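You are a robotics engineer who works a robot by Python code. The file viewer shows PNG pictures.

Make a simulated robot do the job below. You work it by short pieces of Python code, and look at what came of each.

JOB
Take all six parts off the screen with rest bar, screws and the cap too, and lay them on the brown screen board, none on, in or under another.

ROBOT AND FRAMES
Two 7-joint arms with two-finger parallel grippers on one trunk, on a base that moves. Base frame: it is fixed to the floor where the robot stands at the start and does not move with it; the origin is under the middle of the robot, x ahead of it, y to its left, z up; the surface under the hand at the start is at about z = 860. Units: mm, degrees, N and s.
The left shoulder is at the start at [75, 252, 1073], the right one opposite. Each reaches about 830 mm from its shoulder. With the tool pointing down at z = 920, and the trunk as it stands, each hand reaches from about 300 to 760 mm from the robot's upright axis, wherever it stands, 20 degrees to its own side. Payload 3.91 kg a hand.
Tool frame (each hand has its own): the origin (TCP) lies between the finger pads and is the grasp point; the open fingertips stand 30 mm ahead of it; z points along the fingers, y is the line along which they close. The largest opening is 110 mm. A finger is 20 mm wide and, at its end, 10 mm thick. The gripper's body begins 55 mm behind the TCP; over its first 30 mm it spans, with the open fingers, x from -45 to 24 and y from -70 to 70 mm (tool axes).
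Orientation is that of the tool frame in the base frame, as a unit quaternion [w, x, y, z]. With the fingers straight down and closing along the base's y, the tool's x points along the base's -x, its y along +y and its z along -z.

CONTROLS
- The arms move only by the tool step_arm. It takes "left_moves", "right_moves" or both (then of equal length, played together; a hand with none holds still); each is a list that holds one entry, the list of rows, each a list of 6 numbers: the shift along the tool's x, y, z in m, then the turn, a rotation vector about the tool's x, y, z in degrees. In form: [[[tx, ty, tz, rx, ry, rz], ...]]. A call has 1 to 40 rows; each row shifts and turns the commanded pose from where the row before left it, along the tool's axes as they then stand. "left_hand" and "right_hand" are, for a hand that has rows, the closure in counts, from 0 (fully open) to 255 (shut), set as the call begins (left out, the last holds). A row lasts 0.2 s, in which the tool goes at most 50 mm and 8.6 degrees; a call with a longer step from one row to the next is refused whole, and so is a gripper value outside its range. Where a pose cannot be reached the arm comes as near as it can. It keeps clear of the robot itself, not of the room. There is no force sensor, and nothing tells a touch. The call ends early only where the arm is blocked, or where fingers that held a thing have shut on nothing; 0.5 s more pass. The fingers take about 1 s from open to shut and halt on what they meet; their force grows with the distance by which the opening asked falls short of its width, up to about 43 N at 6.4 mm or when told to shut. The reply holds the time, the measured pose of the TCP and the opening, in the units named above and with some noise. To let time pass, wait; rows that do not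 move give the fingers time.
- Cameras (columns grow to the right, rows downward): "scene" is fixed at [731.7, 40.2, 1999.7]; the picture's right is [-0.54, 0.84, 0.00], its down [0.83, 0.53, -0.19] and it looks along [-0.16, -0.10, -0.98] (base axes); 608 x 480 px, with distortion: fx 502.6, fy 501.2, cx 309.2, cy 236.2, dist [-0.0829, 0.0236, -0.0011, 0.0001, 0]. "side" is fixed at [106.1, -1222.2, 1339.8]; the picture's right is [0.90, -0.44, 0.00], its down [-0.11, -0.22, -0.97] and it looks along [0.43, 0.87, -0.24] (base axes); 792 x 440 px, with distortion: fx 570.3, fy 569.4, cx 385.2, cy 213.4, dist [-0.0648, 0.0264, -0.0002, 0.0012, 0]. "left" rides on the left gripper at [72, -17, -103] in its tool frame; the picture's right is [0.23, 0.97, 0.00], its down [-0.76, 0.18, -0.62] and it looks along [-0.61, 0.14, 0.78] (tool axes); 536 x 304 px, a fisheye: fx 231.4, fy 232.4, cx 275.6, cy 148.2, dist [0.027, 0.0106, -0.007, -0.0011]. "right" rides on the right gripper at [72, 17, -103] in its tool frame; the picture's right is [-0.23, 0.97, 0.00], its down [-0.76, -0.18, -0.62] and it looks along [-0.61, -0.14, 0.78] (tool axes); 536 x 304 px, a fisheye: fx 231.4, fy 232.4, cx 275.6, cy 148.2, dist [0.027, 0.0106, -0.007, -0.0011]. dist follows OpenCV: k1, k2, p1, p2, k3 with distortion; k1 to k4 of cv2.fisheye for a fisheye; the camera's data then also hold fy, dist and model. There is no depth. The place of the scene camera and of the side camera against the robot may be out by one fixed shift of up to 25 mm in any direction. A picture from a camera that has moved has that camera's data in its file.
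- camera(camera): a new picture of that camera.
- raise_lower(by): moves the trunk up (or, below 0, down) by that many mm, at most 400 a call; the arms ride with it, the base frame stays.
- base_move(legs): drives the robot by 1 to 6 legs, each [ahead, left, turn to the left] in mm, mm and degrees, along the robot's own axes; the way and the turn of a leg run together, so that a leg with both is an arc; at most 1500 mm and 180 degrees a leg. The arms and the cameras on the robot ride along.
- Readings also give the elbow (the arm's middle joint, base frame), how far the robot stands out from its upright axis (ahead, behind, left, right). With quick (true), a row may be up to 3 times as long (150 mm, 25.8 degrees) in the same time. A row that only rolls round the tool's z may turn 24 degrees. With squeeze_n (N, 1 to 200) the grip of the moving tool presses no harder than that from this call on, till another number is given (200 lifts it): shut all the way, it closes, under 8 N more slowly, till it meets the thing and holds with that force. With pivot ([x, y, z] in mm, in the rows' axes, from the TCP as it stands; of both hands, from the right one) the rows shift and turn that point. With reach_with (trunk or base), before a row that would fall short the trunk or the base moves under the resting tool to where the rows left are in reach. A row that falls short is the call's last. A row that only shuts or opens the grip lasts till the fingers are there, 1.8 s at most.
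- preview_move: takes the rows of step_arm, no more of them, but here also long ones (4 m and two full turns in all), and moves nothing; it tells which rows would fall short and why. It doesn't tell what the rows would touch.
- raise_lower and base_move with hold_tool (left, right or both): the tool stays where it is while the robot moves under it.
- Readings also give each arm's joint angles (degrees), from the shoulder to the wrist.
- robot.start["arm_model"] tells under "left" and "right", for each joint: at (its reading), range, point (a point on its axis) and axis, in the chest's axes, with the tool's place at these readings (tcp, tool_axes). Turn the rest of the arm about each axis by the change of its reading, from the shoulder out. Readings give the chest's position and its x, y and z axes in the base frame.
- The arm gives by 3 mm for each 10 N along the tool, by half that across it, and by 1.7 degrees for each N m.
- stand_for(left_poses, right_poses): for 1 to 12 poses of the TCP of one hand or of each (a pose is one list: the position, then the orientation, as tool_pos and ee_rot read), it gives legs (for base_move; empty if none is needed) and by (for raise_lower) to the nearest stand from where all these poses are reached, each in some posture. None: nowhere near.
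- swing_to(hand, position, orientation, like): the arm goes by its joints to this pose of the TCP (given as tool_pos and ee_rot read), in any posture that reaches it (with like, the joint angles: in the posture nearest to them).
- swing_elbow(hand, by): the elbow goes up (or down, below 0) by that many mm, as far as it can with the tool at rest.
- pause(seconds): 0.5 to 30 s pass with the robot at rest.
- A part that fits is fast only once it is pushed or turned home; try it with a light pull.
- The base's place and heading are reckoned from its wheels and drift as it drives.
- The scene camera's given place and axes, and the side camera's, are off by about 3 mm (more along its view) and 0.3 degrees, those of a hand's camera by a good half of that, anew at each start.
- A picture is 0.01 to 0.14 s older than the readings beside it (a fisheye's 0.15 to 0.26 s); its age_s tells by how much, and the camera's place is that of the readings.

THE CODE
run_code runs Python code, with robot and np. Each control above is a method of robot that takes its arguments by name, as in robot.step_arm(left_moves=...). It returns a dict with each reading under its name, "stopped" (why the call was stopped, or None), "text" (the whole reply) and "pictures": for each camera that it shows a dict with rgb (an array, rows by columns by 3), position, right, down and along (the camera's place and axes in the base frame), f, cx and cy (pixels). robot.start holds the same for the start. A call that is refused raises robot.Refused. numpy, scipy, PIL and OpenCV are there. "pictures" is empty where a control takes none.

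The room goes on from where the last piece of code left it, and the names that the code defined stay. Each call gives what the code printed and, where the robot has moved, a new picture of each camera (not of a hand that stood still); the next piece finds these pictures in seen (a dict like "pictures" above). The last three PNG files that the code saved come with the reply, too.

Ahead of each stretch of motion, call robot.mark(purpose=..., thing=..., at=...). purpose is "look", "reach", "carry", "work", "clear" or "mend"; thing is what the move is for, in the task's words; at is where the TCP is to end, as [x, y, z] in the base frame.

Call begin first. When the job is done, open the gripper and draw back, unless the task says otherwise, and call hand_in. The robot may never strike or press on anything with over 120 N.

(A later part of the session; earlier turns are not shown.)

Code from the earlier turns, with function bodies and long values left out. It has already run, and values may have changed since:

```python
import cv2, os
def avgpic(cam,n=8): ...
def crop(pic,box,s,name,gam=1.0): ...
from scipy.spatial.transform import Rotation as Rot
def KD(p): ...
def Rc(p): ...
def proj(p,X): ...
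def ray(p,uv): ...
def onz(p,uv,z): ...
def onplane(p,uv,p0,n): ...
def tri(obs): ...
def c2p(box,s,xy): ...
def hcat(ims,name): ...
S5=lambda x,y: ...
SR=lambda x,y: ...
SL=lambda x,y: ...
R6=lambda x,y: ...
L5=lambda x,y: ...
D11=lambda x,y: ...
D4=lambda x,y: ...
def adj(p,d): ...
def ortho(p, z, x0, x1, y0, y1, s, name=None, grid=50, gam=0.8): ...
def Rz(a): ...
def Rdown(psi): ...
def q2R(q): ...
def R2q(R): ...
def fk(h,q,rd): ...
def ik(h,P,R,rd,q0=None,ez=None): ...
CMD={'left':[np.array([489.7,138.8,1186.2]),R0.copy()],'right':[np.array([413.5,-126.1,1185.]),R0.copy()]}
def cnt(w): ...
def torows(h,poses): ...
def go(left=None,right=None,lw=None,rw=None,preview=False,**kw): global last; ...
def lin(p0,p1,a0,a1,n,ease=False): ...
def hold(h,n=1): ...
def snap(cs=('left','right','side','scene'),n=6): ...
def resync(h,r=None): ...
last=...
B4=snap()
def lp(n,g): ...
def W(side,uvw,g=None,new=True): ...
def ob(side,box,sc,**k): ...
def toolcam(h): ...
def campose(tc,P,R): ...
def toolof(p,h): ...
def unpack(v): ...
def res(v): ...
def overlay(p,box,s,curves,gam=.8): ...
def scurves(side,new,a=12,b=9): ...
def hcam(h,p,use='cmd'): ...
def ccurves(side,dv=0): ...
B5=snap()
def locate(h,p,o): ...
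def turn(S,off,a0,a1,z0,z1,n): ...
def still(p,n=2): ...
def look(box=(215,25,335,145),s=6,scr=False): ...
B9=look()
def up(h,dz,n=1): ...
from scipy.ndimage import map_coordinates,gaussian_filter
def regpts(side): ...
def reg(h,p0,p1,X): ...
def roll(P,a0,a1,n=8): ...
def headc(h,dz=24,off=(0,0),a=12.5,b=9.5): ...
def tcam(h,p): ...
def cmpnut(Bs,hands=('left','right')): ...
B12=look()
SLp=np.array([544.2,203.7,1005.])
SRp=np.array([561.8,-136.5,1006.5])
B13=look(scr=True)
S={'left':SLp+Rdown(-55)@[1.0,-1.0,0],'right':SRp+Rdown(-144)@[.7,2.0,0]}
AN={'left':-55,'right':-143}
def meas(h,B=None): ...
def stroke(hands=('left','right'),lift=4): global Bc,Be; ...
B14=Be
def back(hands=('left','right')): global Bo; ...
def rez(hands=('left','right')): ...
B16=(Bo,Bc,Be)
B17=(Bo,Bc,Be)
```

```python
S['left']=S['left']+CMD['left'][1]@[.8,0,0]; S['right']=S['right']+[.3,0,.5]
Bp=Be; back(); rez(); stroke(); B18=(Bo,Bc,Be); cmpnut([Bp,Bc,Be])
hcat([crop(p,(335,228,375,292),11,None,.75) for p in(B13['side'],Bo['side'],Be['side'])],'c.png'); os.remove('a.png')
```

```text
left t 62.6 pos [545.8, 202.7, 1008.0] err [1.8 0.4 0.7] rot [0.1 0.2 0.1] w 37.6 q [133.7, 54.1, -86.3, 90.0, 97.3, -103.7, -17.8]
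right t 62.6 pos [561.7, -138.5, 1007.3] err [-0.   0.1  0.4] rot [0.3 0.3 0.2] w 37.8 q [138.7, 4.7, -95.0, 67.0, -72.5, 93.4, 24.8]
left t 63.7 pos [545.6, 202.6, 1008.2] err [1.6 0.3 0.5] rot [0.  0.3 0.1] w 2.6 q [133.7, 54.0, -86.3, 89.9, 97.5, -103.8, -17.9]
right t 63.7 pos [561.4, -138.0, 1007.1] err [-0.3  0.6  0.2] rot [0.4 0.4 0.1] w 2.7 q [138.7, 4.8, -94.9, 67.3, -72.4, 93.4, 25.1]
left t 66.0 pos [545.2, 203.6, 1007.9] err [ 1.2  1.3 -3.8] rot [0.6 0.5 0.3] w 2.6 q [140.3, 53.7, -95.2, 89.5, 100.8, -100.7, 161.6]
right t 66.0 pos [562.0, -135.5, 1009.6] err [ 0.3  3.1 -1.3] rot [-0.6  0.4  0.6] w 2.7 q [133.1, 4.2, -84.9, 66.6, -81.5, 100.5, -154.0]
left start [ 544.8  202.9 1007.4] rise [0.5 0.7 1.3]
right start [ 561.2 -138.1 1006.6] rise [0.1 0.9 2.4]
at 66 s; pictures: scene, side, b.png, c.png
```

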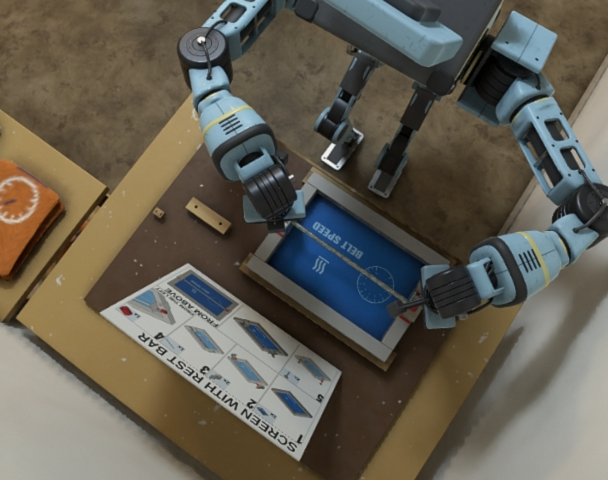

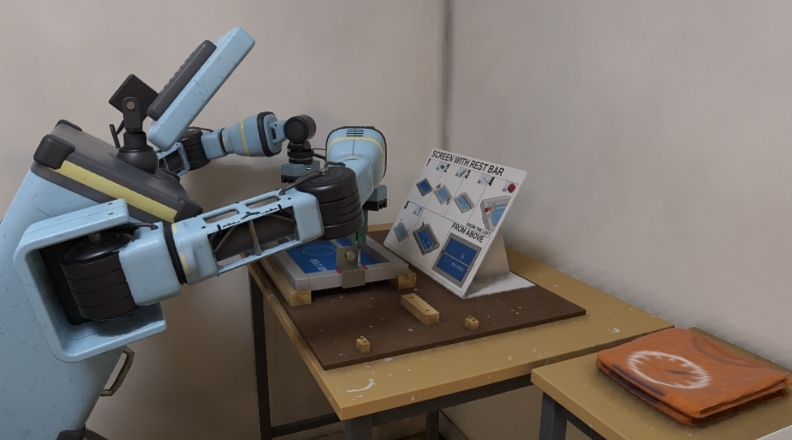

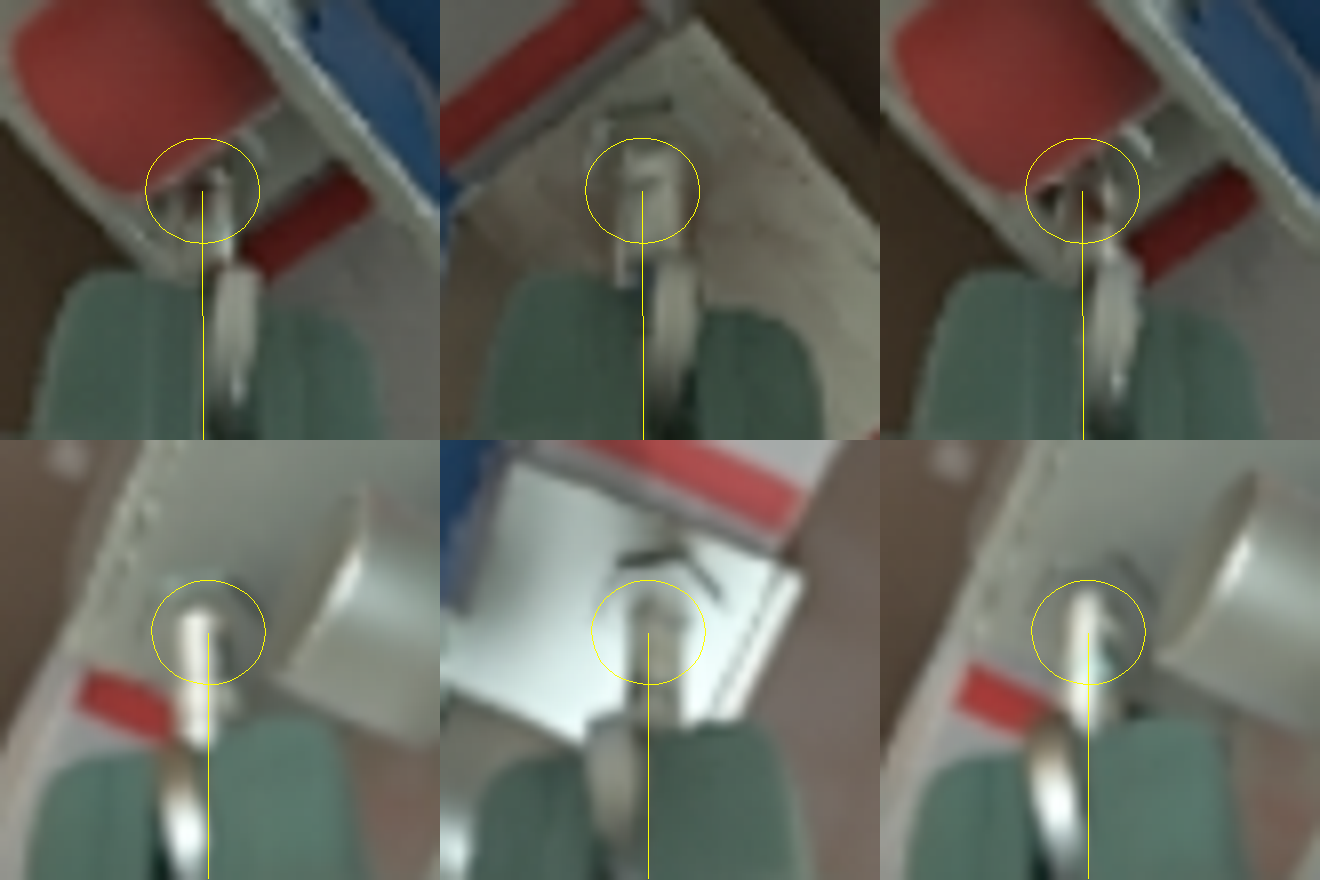

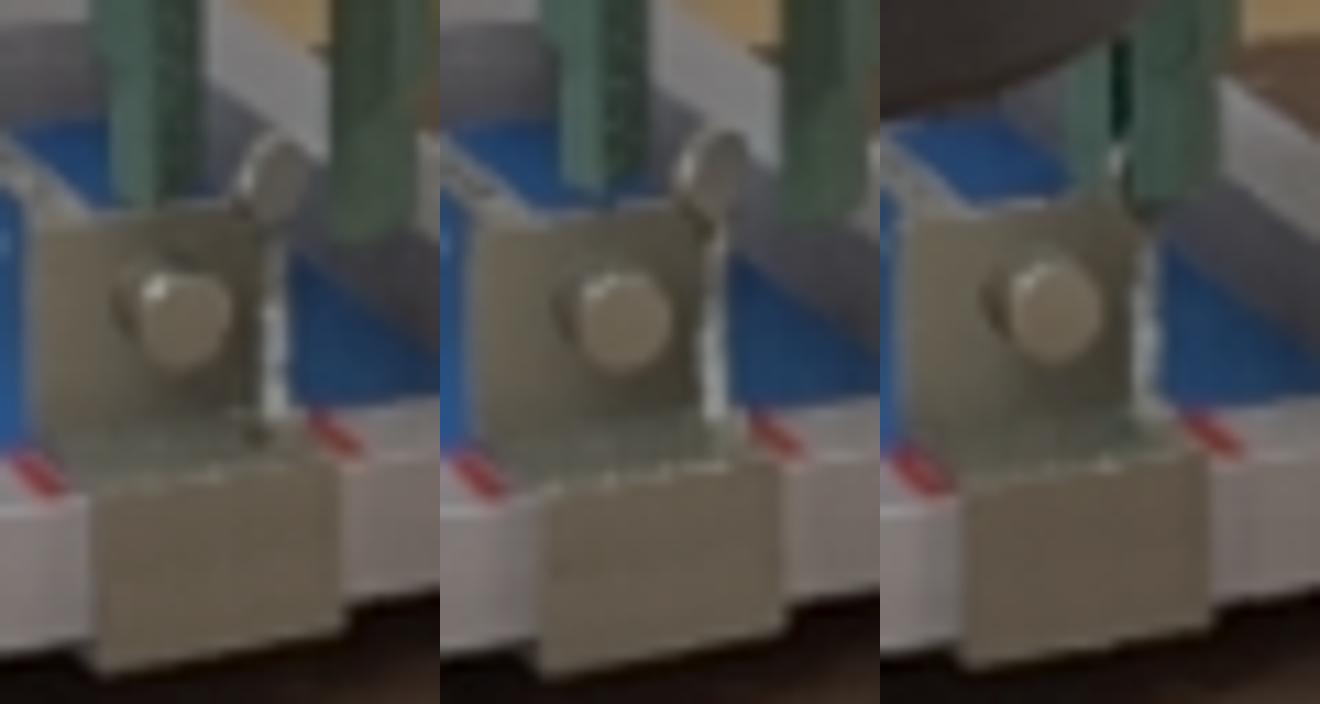

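```python
S['left']=S['left']+[-1.0,1.6,0]; S['right']=S['right']+[-.7,1.1,.3]
def cycle(hands=('left','right')):
    global Bp
    Bp=Be; back(hands); rez(hands); stroke(hands); cmpnut([Bp,Bc,Be],hands)
    hcat([crop(p,(335,228,375,292),11,None,.75) for p in(B13['side'],Bo['side'],Be['side'])],'c.png'); os.remove('a.png')
cycle()
```

```text
left t 68.6 pos [543.9, 202.6, 1008.1] err [ 0.9 -1.3  0.4] rot [-0.1  0.3 -0.3] w 37.6 q [133.4, 54.3, -86.1, 90.0, 97.3, -103.7, -18.2]
right t 68.6 pos [562.0, -135.5, 1009.1] err [1.  2.  1.9] rot [ 0.3 -0.  -0. ] w 37.6 q [138.9, 4.5, -95.1, 67.2, -72.5, 93.4, 25.4]
left t 69.9 pos [543.9, 202.8, 1008.0] err [ 0.9 -1.1  1.1] rot [0.1 0.1 0.3] w 2.8 q [133.4, 54.3, -86.1, 90.1, 97.2, -103.7, -17.7]
right t 69.9 pos [562.1, -135.5, 1009.2] err [1.1 2.  0.4] rot [ 0.  -0.1  0.3] w 2.6 q [138.9, 4.5, -95.1, 67.2, -72.6, 93.4, 25.0]
left t 72.2 pos [543.5, 203.2, 1008.2] err [ 0.5 -0.7 -2.7] rot [-0.2  0.4  0.2] w 2.8 q [139.1, 54.3, -93.7, 89.8, 100.6, -100.7, 161.5]
right t 72.2 pos [559.7, -137.3, 1013.1] err [-1.3  0.2  0.3] rot [-0.   0.1  0.2] w 2.6 q [133.2, 4.5, -84.7, 67.2, -81.5, 100.4, -153.4]
left start [ 543.7  203.8 1007.5] rise [0.3 0.5 1.8]
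right start [ 561.5 -136.1 1008.6] rise [-1.9 -1.2  4.2]
at 72 s; pictures: scene, right, side, b.png, c.png
```

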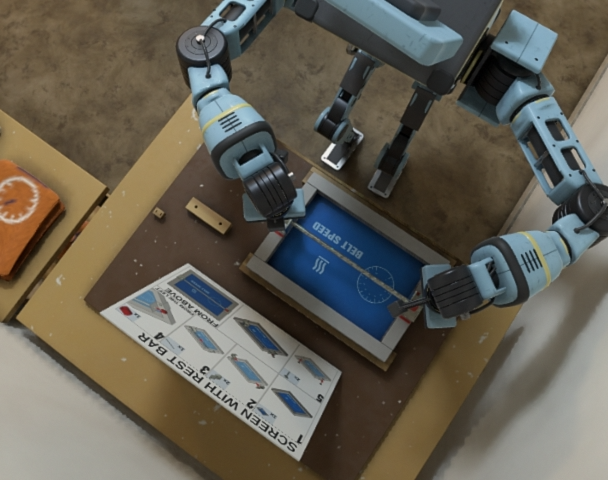

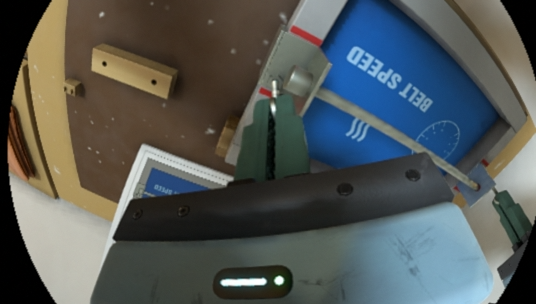

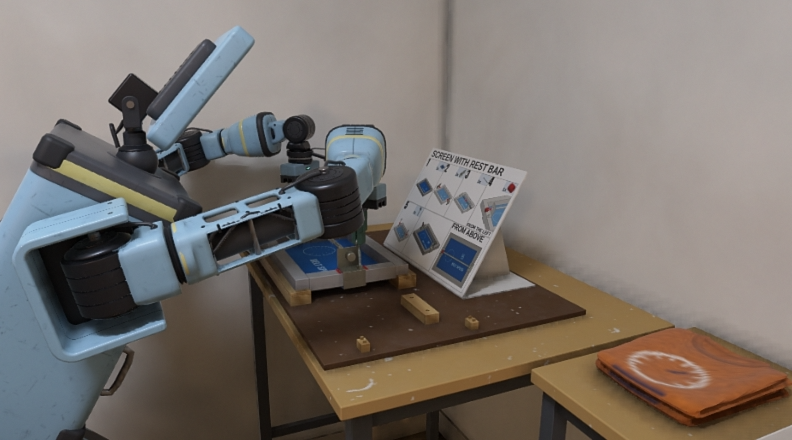

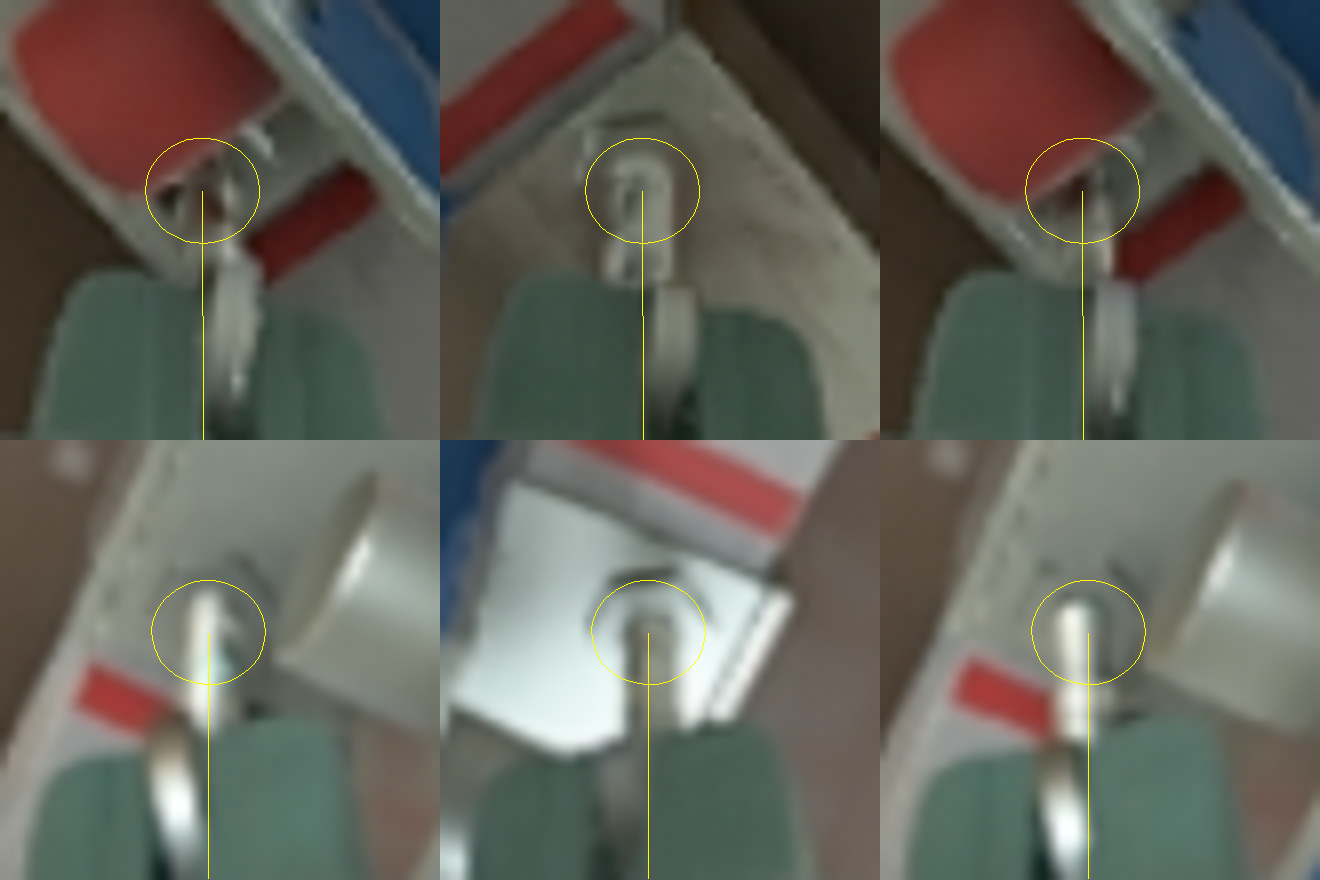

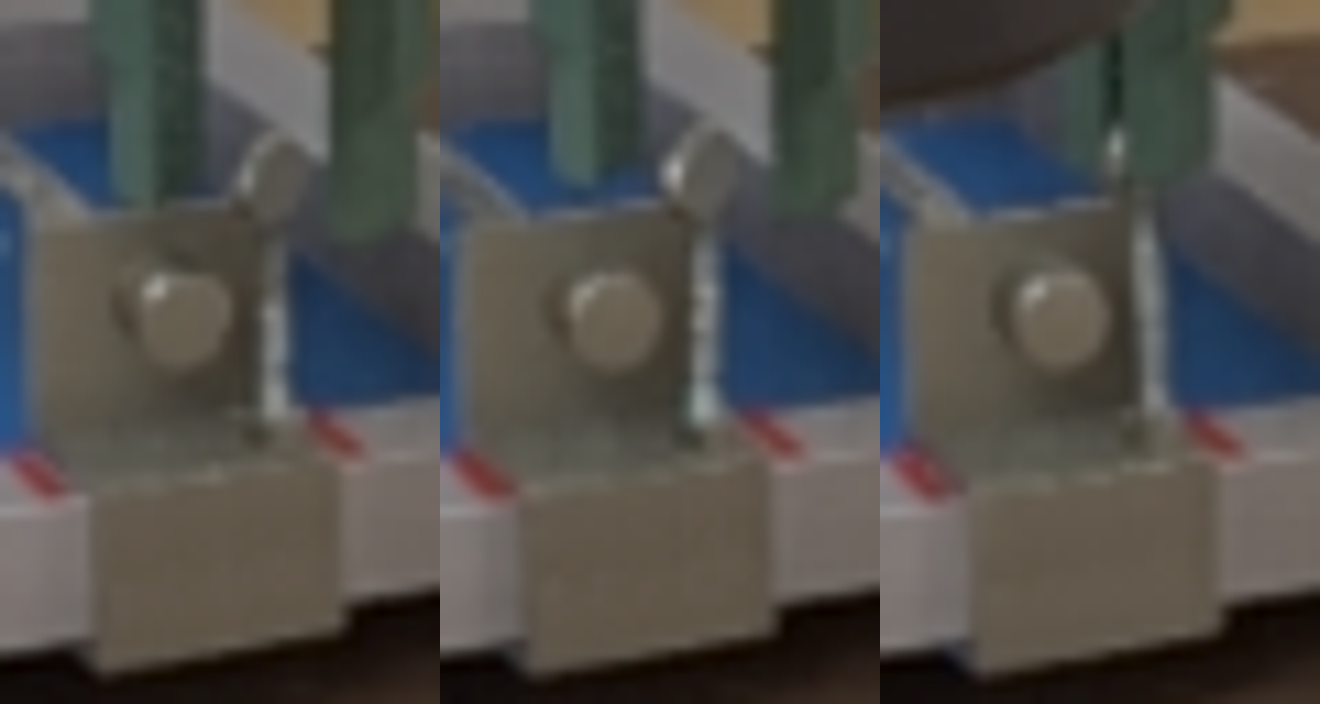

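```python
from scipy.ndimage import maximum_filter
def spots(c,z=866,lim=(400,720,-370,-160)):
    g=c['rgb'].astype(float).mean(2); d=gaussian_filter(g,1)-gaussian_filter(g,3); o=[]
    for y,x in zip(*np.where((d==maximum_filter(d,7))&(d>3.5))):
        if y<6 or y>150 or x<20 or x>516: continue
        ring=np.array([g[int(round(y+5*np.sin(t))),int(round(x+5*np.cos(t)))] for t in np.arange(0,6.28,.4)])
        if ring.std()>3.5: continue
        w=np.clip(d[y-2:y+3,x-2:x+3],0,None); yy,xx=np.mgrid[y-2:y+3,x-2:x+3]; uv=((w*xx).sum()/w.sum(),(w*yy).sum()/w.sum())
        X=onz(c,uv,z)
        if lim[0]<X[0]<lim[1] and lim[2]<X[1]<lim[3]: o.append((uv,X))
    return o
vs=[hcam('right',B['right'],'m') for B in(B4,B5,B9,B13,B14,Be)]
sp=[spots(c) for c in vs]
for uv,X in sp[2]+sp[3]:
    o=[(c,u) for c,s in zip(vs,sp) for u,Y in s if np.linalg.norm(X-Y)<6]
    if len(o)>=4: print(len(o),*tri(o))
ortho(vs[5],866,380,780,-440,-100,2.4,'a.png',grid=20)
ortho(vs[3],866,360,760,-440,-100,2.4,'b.png',grid=20)
ortho(hcam('left',B13['left'],'m'),866,560,980,120,360,2.4,'c.png',grid=20,gam=.6)
```

```text
4 [ 544.6 -217.6  873.3] [0.8, 0.8, 1.0, 0.5]
6 [ 566.9 -185.4  871. ] [0.5, 2.1, 1.2, 0.8, 1.0, 0.7]
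4 [ 702.  -275.4  863.1] [1.2, 1.6, 2.0, 1.5]
5 [ 715.  -239.4  864. ] [1.0, 2.3, 1.9, 1.5, 1.7]
5 [ 705.9 -215.8  864.3] [0.9, 2.0, 1.6, 1.2, 1.6]
4 [ 702.  -275.4  863.1] [1.2, 1.6, 2.0, 1.5]
6 [ 566.9 -185.4  871. ] [0.5, 2.1, 1.2, 0.8, 1.0, 0.7]
4 [ 544.6 -217.6  873.3] [0.8, 0.8, 1.0, 0.5]
at 72 s; pictures: a.png, b.png, c.png
```

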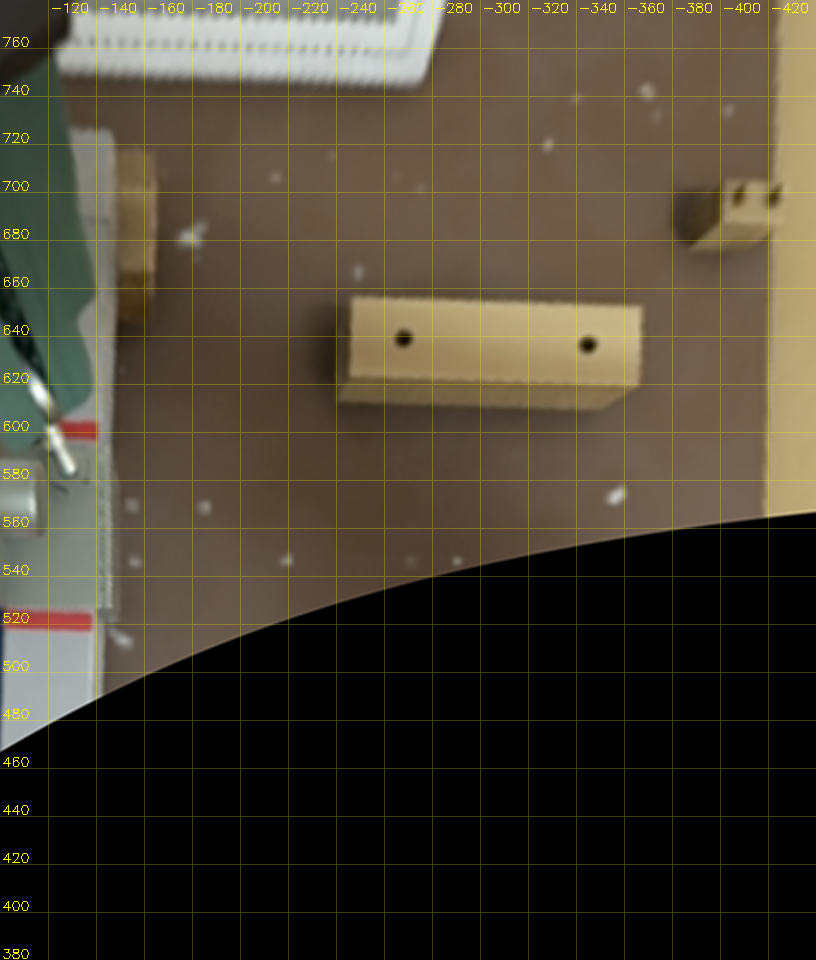

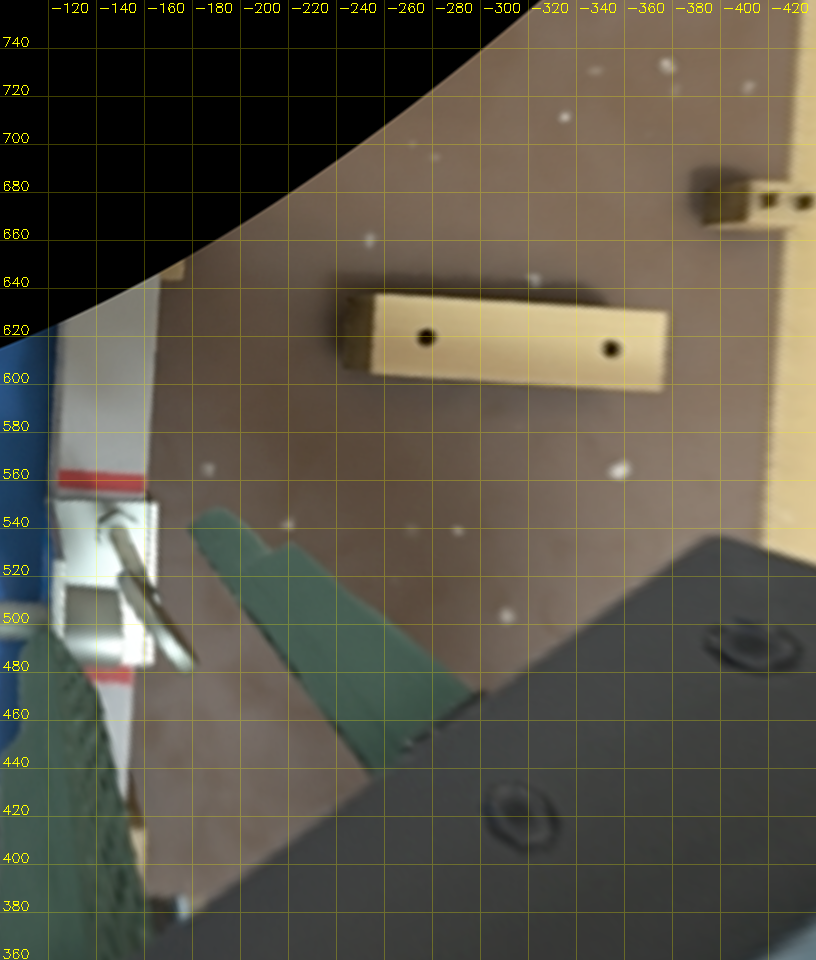

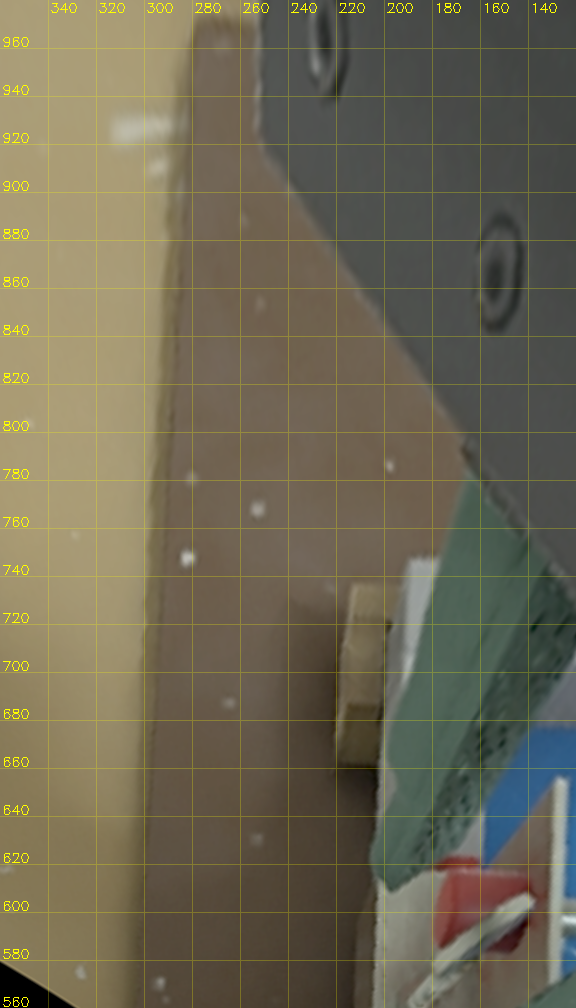

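```python
vs=[hcam('right',B['right'],'m') for B in(B4,B5,B9,Bc,B18[1],B17[1],B14,Be)]
sp=[spots(c) for c in vs]
for uv,X in sp[3]:
    o=[(c,u) for c,s in zip(vs,sp) for u,Y in s if np.linalg.norm(X-Y)<7]
    if len(o)>=5: print(len(o),*tri(o))
vs=[hcam('left',B['left'],'m') for B in(B4,B5,B9,Bc,B18[1],B17[1],B14,Be)]
sp=[spots(c,lim=(400,800,225,300)) for c in vs]
for uv,X in sp[2]+sp[3]:
    o=[(c,u) for c,s in zip(vs,sp) for u,Y in s if np.linalg.norm(X-Y)<7]
    if len(o)>=4: print('L',len(o),*tri(o))
ZB=870.5
def Rt(psi,th): return Rdown(psi)@Rot.from_euler('y',-th,degrees=True).as_matrix()   # th>0: fingers swing away from the camera side
print(np.round(Rt(0,45),2).tolist())
def headpose(Hc,psi,th,zh=27):
    R=Rt(psi,th); return (np.array(Hc,float)-R[:,2]*zh,R)
for h,Hc,psi in(('right',[515,-345,ZB+14],0),('right',[670,-350,ZB+14],40),('left',[800,250,ZB+14],-12)):
    P,R=headpose(Hc,psi,45)
    for ez in(None,950,1050,1150): print(h,P,ez,*ik(h,P,R,last,ez=ez))
```

```text
5 [ 706.1 -275.5  857.9] [2.0, 1.6, 1.9, 1.5, 3.0]
6 [ 695.1 -272.6  872.5] [1.4, 0.7, 0.5, 1.0, 2.2, 0.9]
6 [ 661.1 -247.1  872.9] [1.0, 0.5, 0.3, 0.7, 1.8, 0.9]
5 [ 712.6 -324.6  872.4] [1.9, 1.0, 0.5, 1.4, 2.3]
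8 [ 566.8 -185.3  870.8] [0.5, 2.2, 1.1, 0.6, 0.1, 0.8, 0.9, 0.7]
6 [ 544.9 -217.9  872. ] [0.8, 0.2, 0.5, 0.6, 1.0, 0.5]
5 [ 569.9 -349.3  874.5] [1.3, 0.1, 0.4, 1.8, 1.1]
L 8 [682.4 267.  871.6] [0.6, 0.7, 0.3, 0.9, 1.4, 0.7, 0.7, 0.4]
L 8 [627.4 255.  871.3] [0.7, 0.9, 0.3, 1.0, 1.4, 0.7, 1.0, 0.3]
L 6 [568.3 294.3 870.5] [0.1, 1.3, 0.9, 0.8, 1.0, 0.3]
L 6 [568.3 294.3 870.5] [0.1, 1.3, 0.9, 0.8, 1.0, 0.3]
L 8 [627.4 255.  871.3] [0.7, 0.9, 0.3, 1.0, 1.4, 0.7, 1.0, 0.3]
L 8 [682.4 267.  871.6] [0.6, 0.7, 0.3, 0.9, 1.4, 0.7, 0.7, 0.4]
L 5 [741.  284.5 871.4] [0.5, 0.7, 0.4, 1.3, 0.6]
L 5 [774.  283.6 870.8] [0.6, 0.7, 0.4, 1.4, 0.7]
[[-0.71, 0.0, 0.71], [0.0, 1.0, 0.0], [-0.71, 0.0, -0.71]]
right [ 495.9 -345.   903.6] None [ 122.    53.2  -98.4  136.5 -140.9   81.4  -90.6] 0.0 [ 297.1 -645.  1071.4]
right [ 495.9 -345.   903.6] 950 [  86.7   48.7  -59.4  136.5 -147.8   95.4 -110. ] 0.0 [ 279.1 -629.2  950.2]
right [ 495.9 -345.   903.6] 1050 [ 115.5   53.5  -91.2  136.5 -141.8   83.9  -93.8] 0.0 [ 294.6 -646.1 1050. ]
right [ 495.9 -345.   903.6] 1150 [ 143.6   48.  -122.5  136.5 -139.    71.3  -78.3] 0.0 [ 303.8 -626.8 1149.9]
right [ 655.4 -362.3  903.6] None [ 109.    50.2  -78.3   93.6 -100.1   47.5 -176.9] 0.0 [ 305.3 -633.2 1028.8]
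right [ 655.4 -362.3  903.6] 950 [  88.5   42.8  -47.1   93.6 -111.8   63.9 -182.5] 0.0 [ 302.3 -606.6  950.1]
right [ 655.4 -362.3  903.6] 1050 [ 115.3   50.7  -87.2   93.6  -96.9   43.2 -176. ] 0.0 [ 306.7 -634.9 1049.9]
right [ 655.4 -362.3  903.6] 1150 [ 143.    44.6 -128.1   93.6  -76.5   22.2 -178.3] 0.0 [ 316.6 -613.3 1149.7]
left [781.3 254.  903.6] None [117.6  42.  -89.3  52.3  90.5 -41.7  -2.3] 0.0 [ 342.9  308.1 1056.2]
left [781.3 254.  903.6] 950 [ 92.5  25.2 -14.1  52.4  39.3 -68.1 -17.2] 0.0 [356.2 242.5 951.6]
left [781.3 254.  903.6] 1050 [115.9  42.  -85.3  52.3  87.8 -43.2  -2.4] 0.0 [ 342.6  307.9 1050. ]
left [781.3 254.  903.6] 1150 [ 139.8   32.5 -147.    52.4  151.7  -23.   -23.1] 0.1 [ 358.9  272.5 1140.9]
at 72 s; pictures: none, as the robot has not moved
```

```python
ZB=871.3
from scipy.spatial.transform import Slerp
def bez(ctrl,Ra,Rb,n,r0=0,r1=1,ease=.5):
    ctrl=[np.array(c,float) for c in ctrl]; sl=Slerp([0,1],Rot.from_matrix([Ra,Rb])); o=[]
    for s in np.arange(1,n+1)/n:
        t=(1-ease)*s+ease*(1-np.cos(np.pi*s))/2; c=ctrl
        while len(c)>1: c=[a*(1-t)+b*t for a,b in zip(c,c[1:])]
        o.append((c[0],sl(float(np.clip((s-r0)/(r1-r0),0,1))).as_matrix()))
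    return o
def laypose(Hf,psi,phi,dz=0,zh=27,L=58):
    d=Rz(psi)[:,0]; T=np.array([Hf[0],Hf[1],ZB])+57*d; f=np.radians(phi)
    return headpose(T-L*np.sin(f)*d+[0,0,3*np.sin(f)+L*np.cos(f)+dz],psi,45,zh)
def steps(h,ps):
    r=np.array(torows(h,ps)); return round(np.linalg.norm(r[:,:3],axis=1).max()*1000,1),round(np.linalg.norm(r[:,3:],axis=1).max(),1)
CMD['right'][0]=(CMD['right'][0]+meas('right',Be))/2
HR=(522,-352); P0,Ra=CMD['right']; P1,Rb=laypose(HR,15,45,12)
Rp=up('right',16,2)+bez([P0+[0,0,16],P0+[0,-40,45],P1+[0,10,60],P1],Ra,Rb,10); Rp=still(Rp,1)
S['left']=S['left']+[0,0,.3]
Lp=[(S['left'],CMD['left'][1])]*3+roll(S['left'],125,-55)
print(steps('right',Rp)); go(Lp,Rp,preview=True)
robot.mark(purpose='carry',thing='right screw',at=[round(x) for x in laypose(HR,15,79)[0]])
r=go(Lp,Rp,lw=38)
Bo=snap(); Bq=Bo; rez(('left',)); print(meas('right',Bo)-CMD['right'][0])
robot.mark(purpose='work',thing='left screw',at=[543,203,1012])
Bp=Be; stroke(('left',)); cmpnut([Bp,Bc,Be],('left',))
overlay(tcam('right',Be['right']),(215,35,335,145),7,headc('right',27)[:2]+[np.array([[0,0,27],[0,0,85]])]).save('a.png')
crop(Be['side'],(280,220,480,380),6,'c.png',.75)
```

```text
(np.float64(38.9), np.float64(5.0))
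every row is in reach
left t 75.2 pos [543.2, 203.5, 1006.6] err [ 0.2 -0.4 -0.6] rot [ 0.2  0.3 -0. ] w 37.5 q [134.2, 54.2, -87.0, 90.0, 97.7, -103.6, -18.0]
right t 75.2 pos [520.1, -351.3, 944.6] err [ 1.1  1.5 -0.9] rot [-0.1  0.1  0.2] w 2.6 q [119.5, 59.7, -86.6, 131.7, -129.1, 68.7, -116.1]
[ 1.5  0.1 -1.3]
left t 76.4 pos [543.1, 203.5, 1006.6] err [ 0.1 -0.4 -0.3] rot [ 0.2  0.3 -0. ] w 2.3 q [134.2, 54.2, -87.0, 90.0, 97.7, -103.6, -17.9]
left t 79.1 pos [542.2, 202.4, 1011.3] err [-0.8 -1.5  0.4] rot [0.1 0.1 0.2] w 2.3 q [139.1, 54.2, -93.4, 90.2, 100.3, -101.0, 162.0]
left start [ 543.5  203.3 1007. ] rise [-0.6 -0.8  4.1]
at 79 s; pictures: scene, right, side, b.png, a.png, c.png
```

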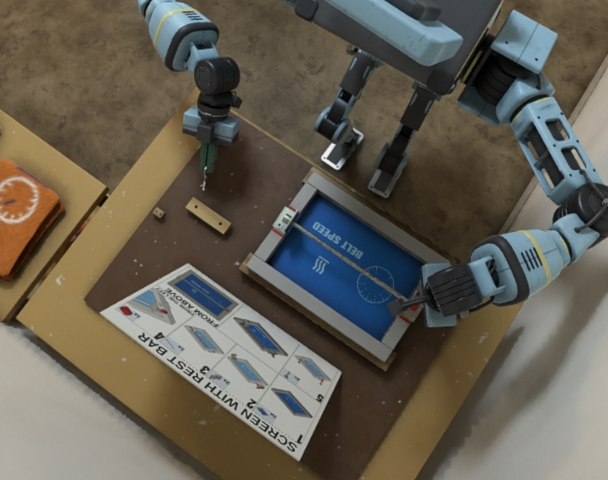

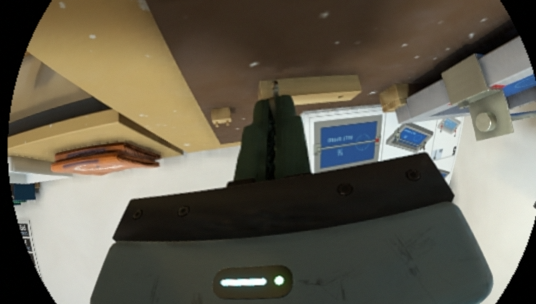

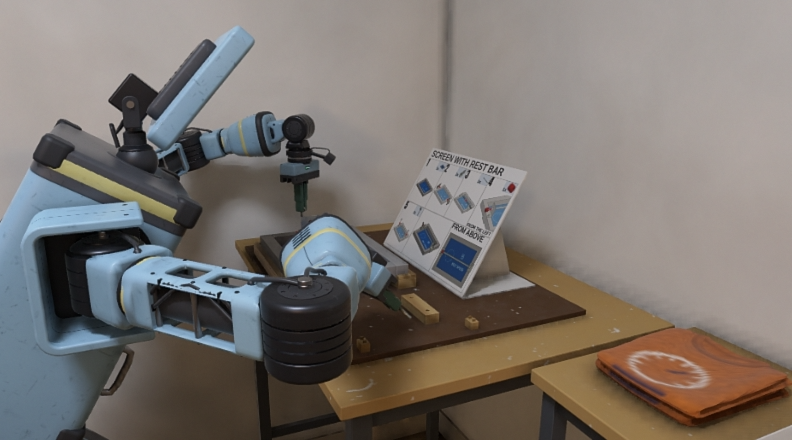

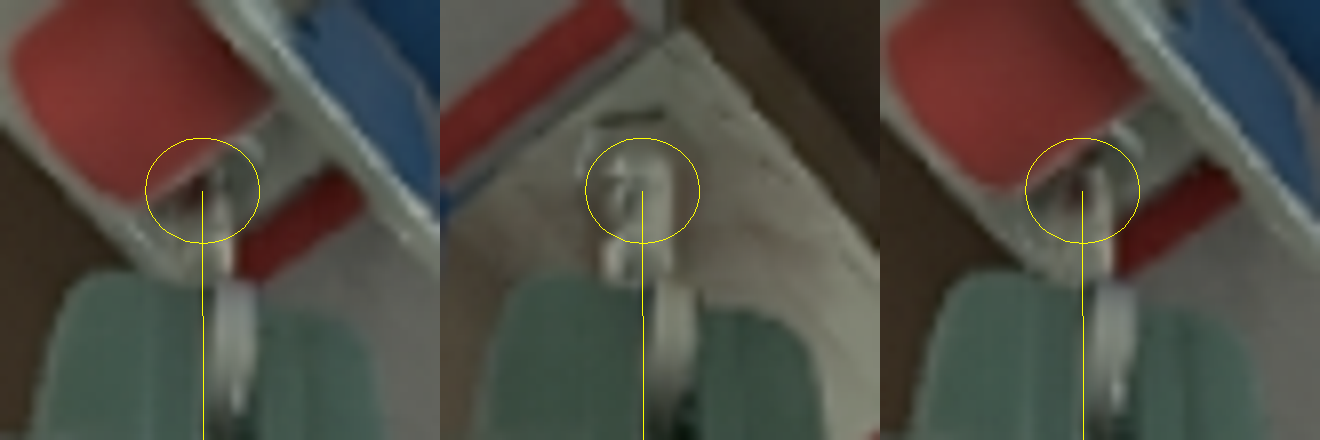

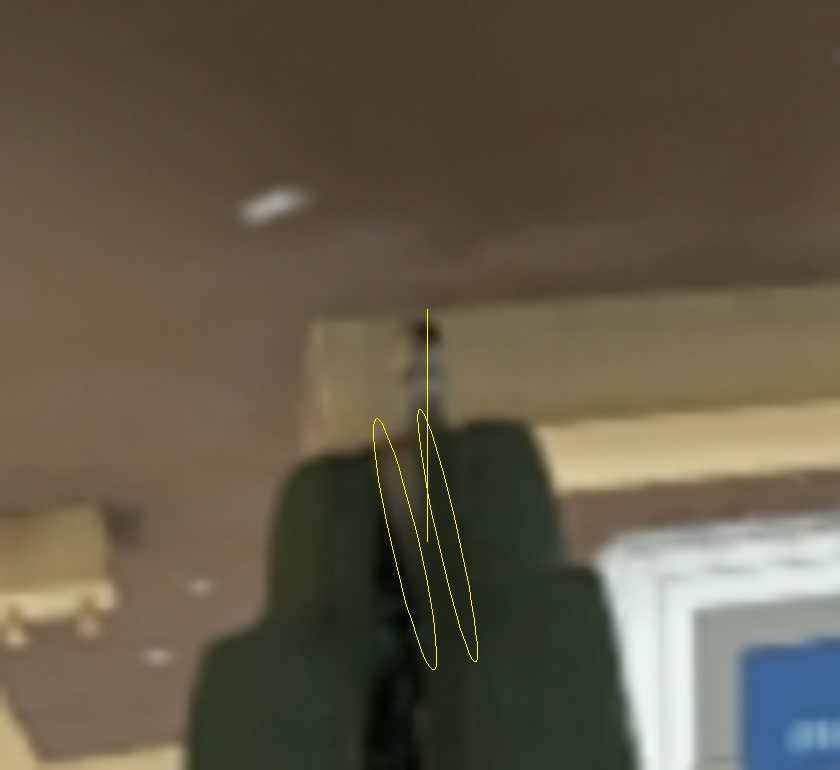

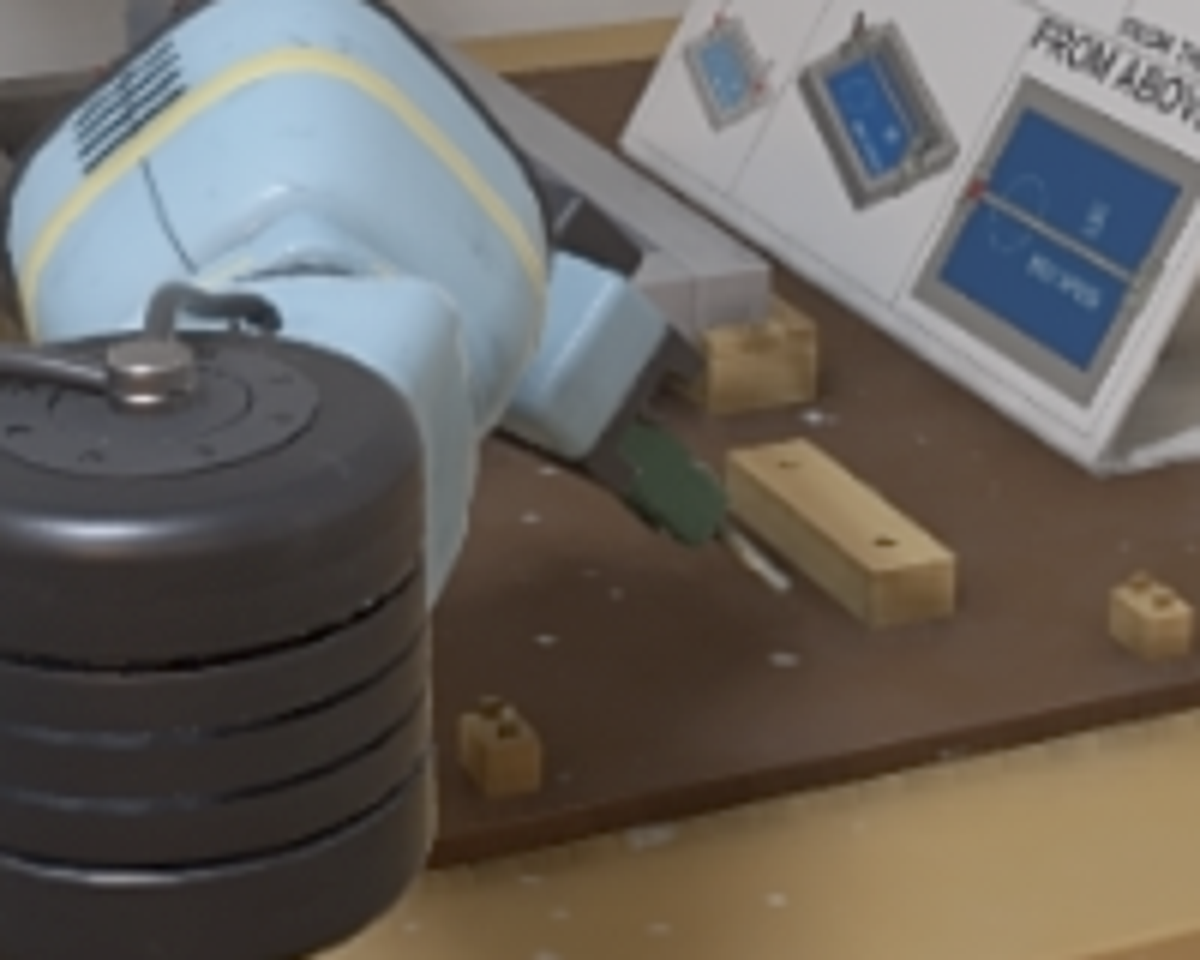

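```python
CMD['right'][0]=CMD['right'][0]+[1,0,-1]
HL=(800,248); P0=CMD['left'][0]; P1,Rb=laypose(HL,-12,45,12,zh=25)
b=bez([P0+[0,0,16],P0+[30,25,55],P1+[-25,5,120],P1],np.eye(3),np.eye(3),18)
Lp=up('left',16,2)+[(p,Rt(125-137*(i+1)/18,45*((i+1)/18)**1.3)) for i,(p,_) in enumerate(b)]
Rp=[laypose(HR,15,45,dz) for dz in(6,2,0)]+[laypose(HR,15,f) for f in np.linspace(45,79,13)[1:]]
print(steps('left',Lp),steps('right',Rp))
for p,R in Lp[1::2]: print(p,'tip',p+R[:,2]*85,'cam',p+R@[85,-17,-95],'edge',p+R@[24,-70,-55])
go(Lp,Rp,preview=True)
robot.mark(purpose='carry',thing='screws',at=[round(x) for x in Rp[-1][0]])
r=go(still(Lp,1),Rp); print(r['left_elbow'],r['right_elbow'],r['stands out'])
B=snap(); print([meas(h,B)-CMD[h][0] for h in CMD])
hcat([overlay(tcam(h,B[h]),(215,45,335,155),6,[np.array([[0,0,27],[0,0,85]])],.6) for h in('left','right')],'a.png')
crop(B['side'],(340,270,460,360),9,'c.png',.75)
crop(B['scene'],(160,110,260,220),8,'b.png',.75)
```

```text
(np.float64(25.1), np.float64(8.3)) (np.float64(5.1), np.float64(0.0))
[ 543.   203.9 1026.9] tip [543.  203.9 941.9] cam [ 605.6  144.  1121.9] edge [ 614.1  224.4 1081.9]
[ 551.7  209.2 1034.6] tip [550.4 212.8 949.7] cam [ 597.9  131.  1125.6] edge [ 626.6  208.  1088.4]
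[ 571.2  216.4 1042.9] tip [570.5 225.8 958.4] cam [ 595.7  123.1 1127.9] edge [ 643.4  192.1 1094.9]
[ 604.1  224.9 1048.7] tip [607.1 240.6 965.2] cam [ 602.1  122.2 1126.1] edge [ 666.6  178.7 1098.3]
[ 648.3  233.5 1048.5] tip [658.3 254.2 966.7] cam [ 616.6  129.3 1117. ] edge [ 694.7  168.8 1095. ]
[ 696.7  240.8 1039.4] tip [716.7 263.7 960. ] cam [ 635.   144.2 1097.7] edge [ 721.8  163.1 1082.2]
[ 740.3  245.9 1020.9] tip [771.9 267.  944.8] cam [ 651.1  166.1 1067.8] edge [ 740.8  162.1 1059.3]
[772.2 248.5 995.3] tip [815.5 262.9 923.6] cam [ 661.2  193.5 1029.9] edge [ 747.1  166.3 1028.9]
[790.5 249.  967.8] tip [843.5 252.  901.4] cam [666.  224.9 989. ] edge [741.5 176.1 995.8]
[798.3 248.4 944.1] tip [857.1 235.9 884. ] cam [670.3 258.2 951.2] edge [729.2 191.5 966. ]
every row is in reach
left t 84.1 pos [800.2, 246.7, 941.2] err [ 1.9 -1.7 -2.9] rot [0.  0.4 0.3] w 2.7 q [119.8, 36.5, -83.8, 43.1, 90.2, -48.0, -6.9]
right t 84.1 pos [502.0, -356.1, 910.1] err [-1.6  0.8  5.7] rot [ 0.2 -1.2  0.1] w 2.9 q [116.1, 62.2, -90.6, 135.7, -137.9, 66.3, -111.7]
[360.5, 281.0, 1065.9] [256.0, -677.4, 1057.2] [829.0, 310.0, 495.0, 595.0]
[array([ 1.8, -1.5, -2.5]), array([-1.4, -0.6,  5. ])]
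at 84 s; pictures: scene, right, left, side, a.png, c.png, b.png
```

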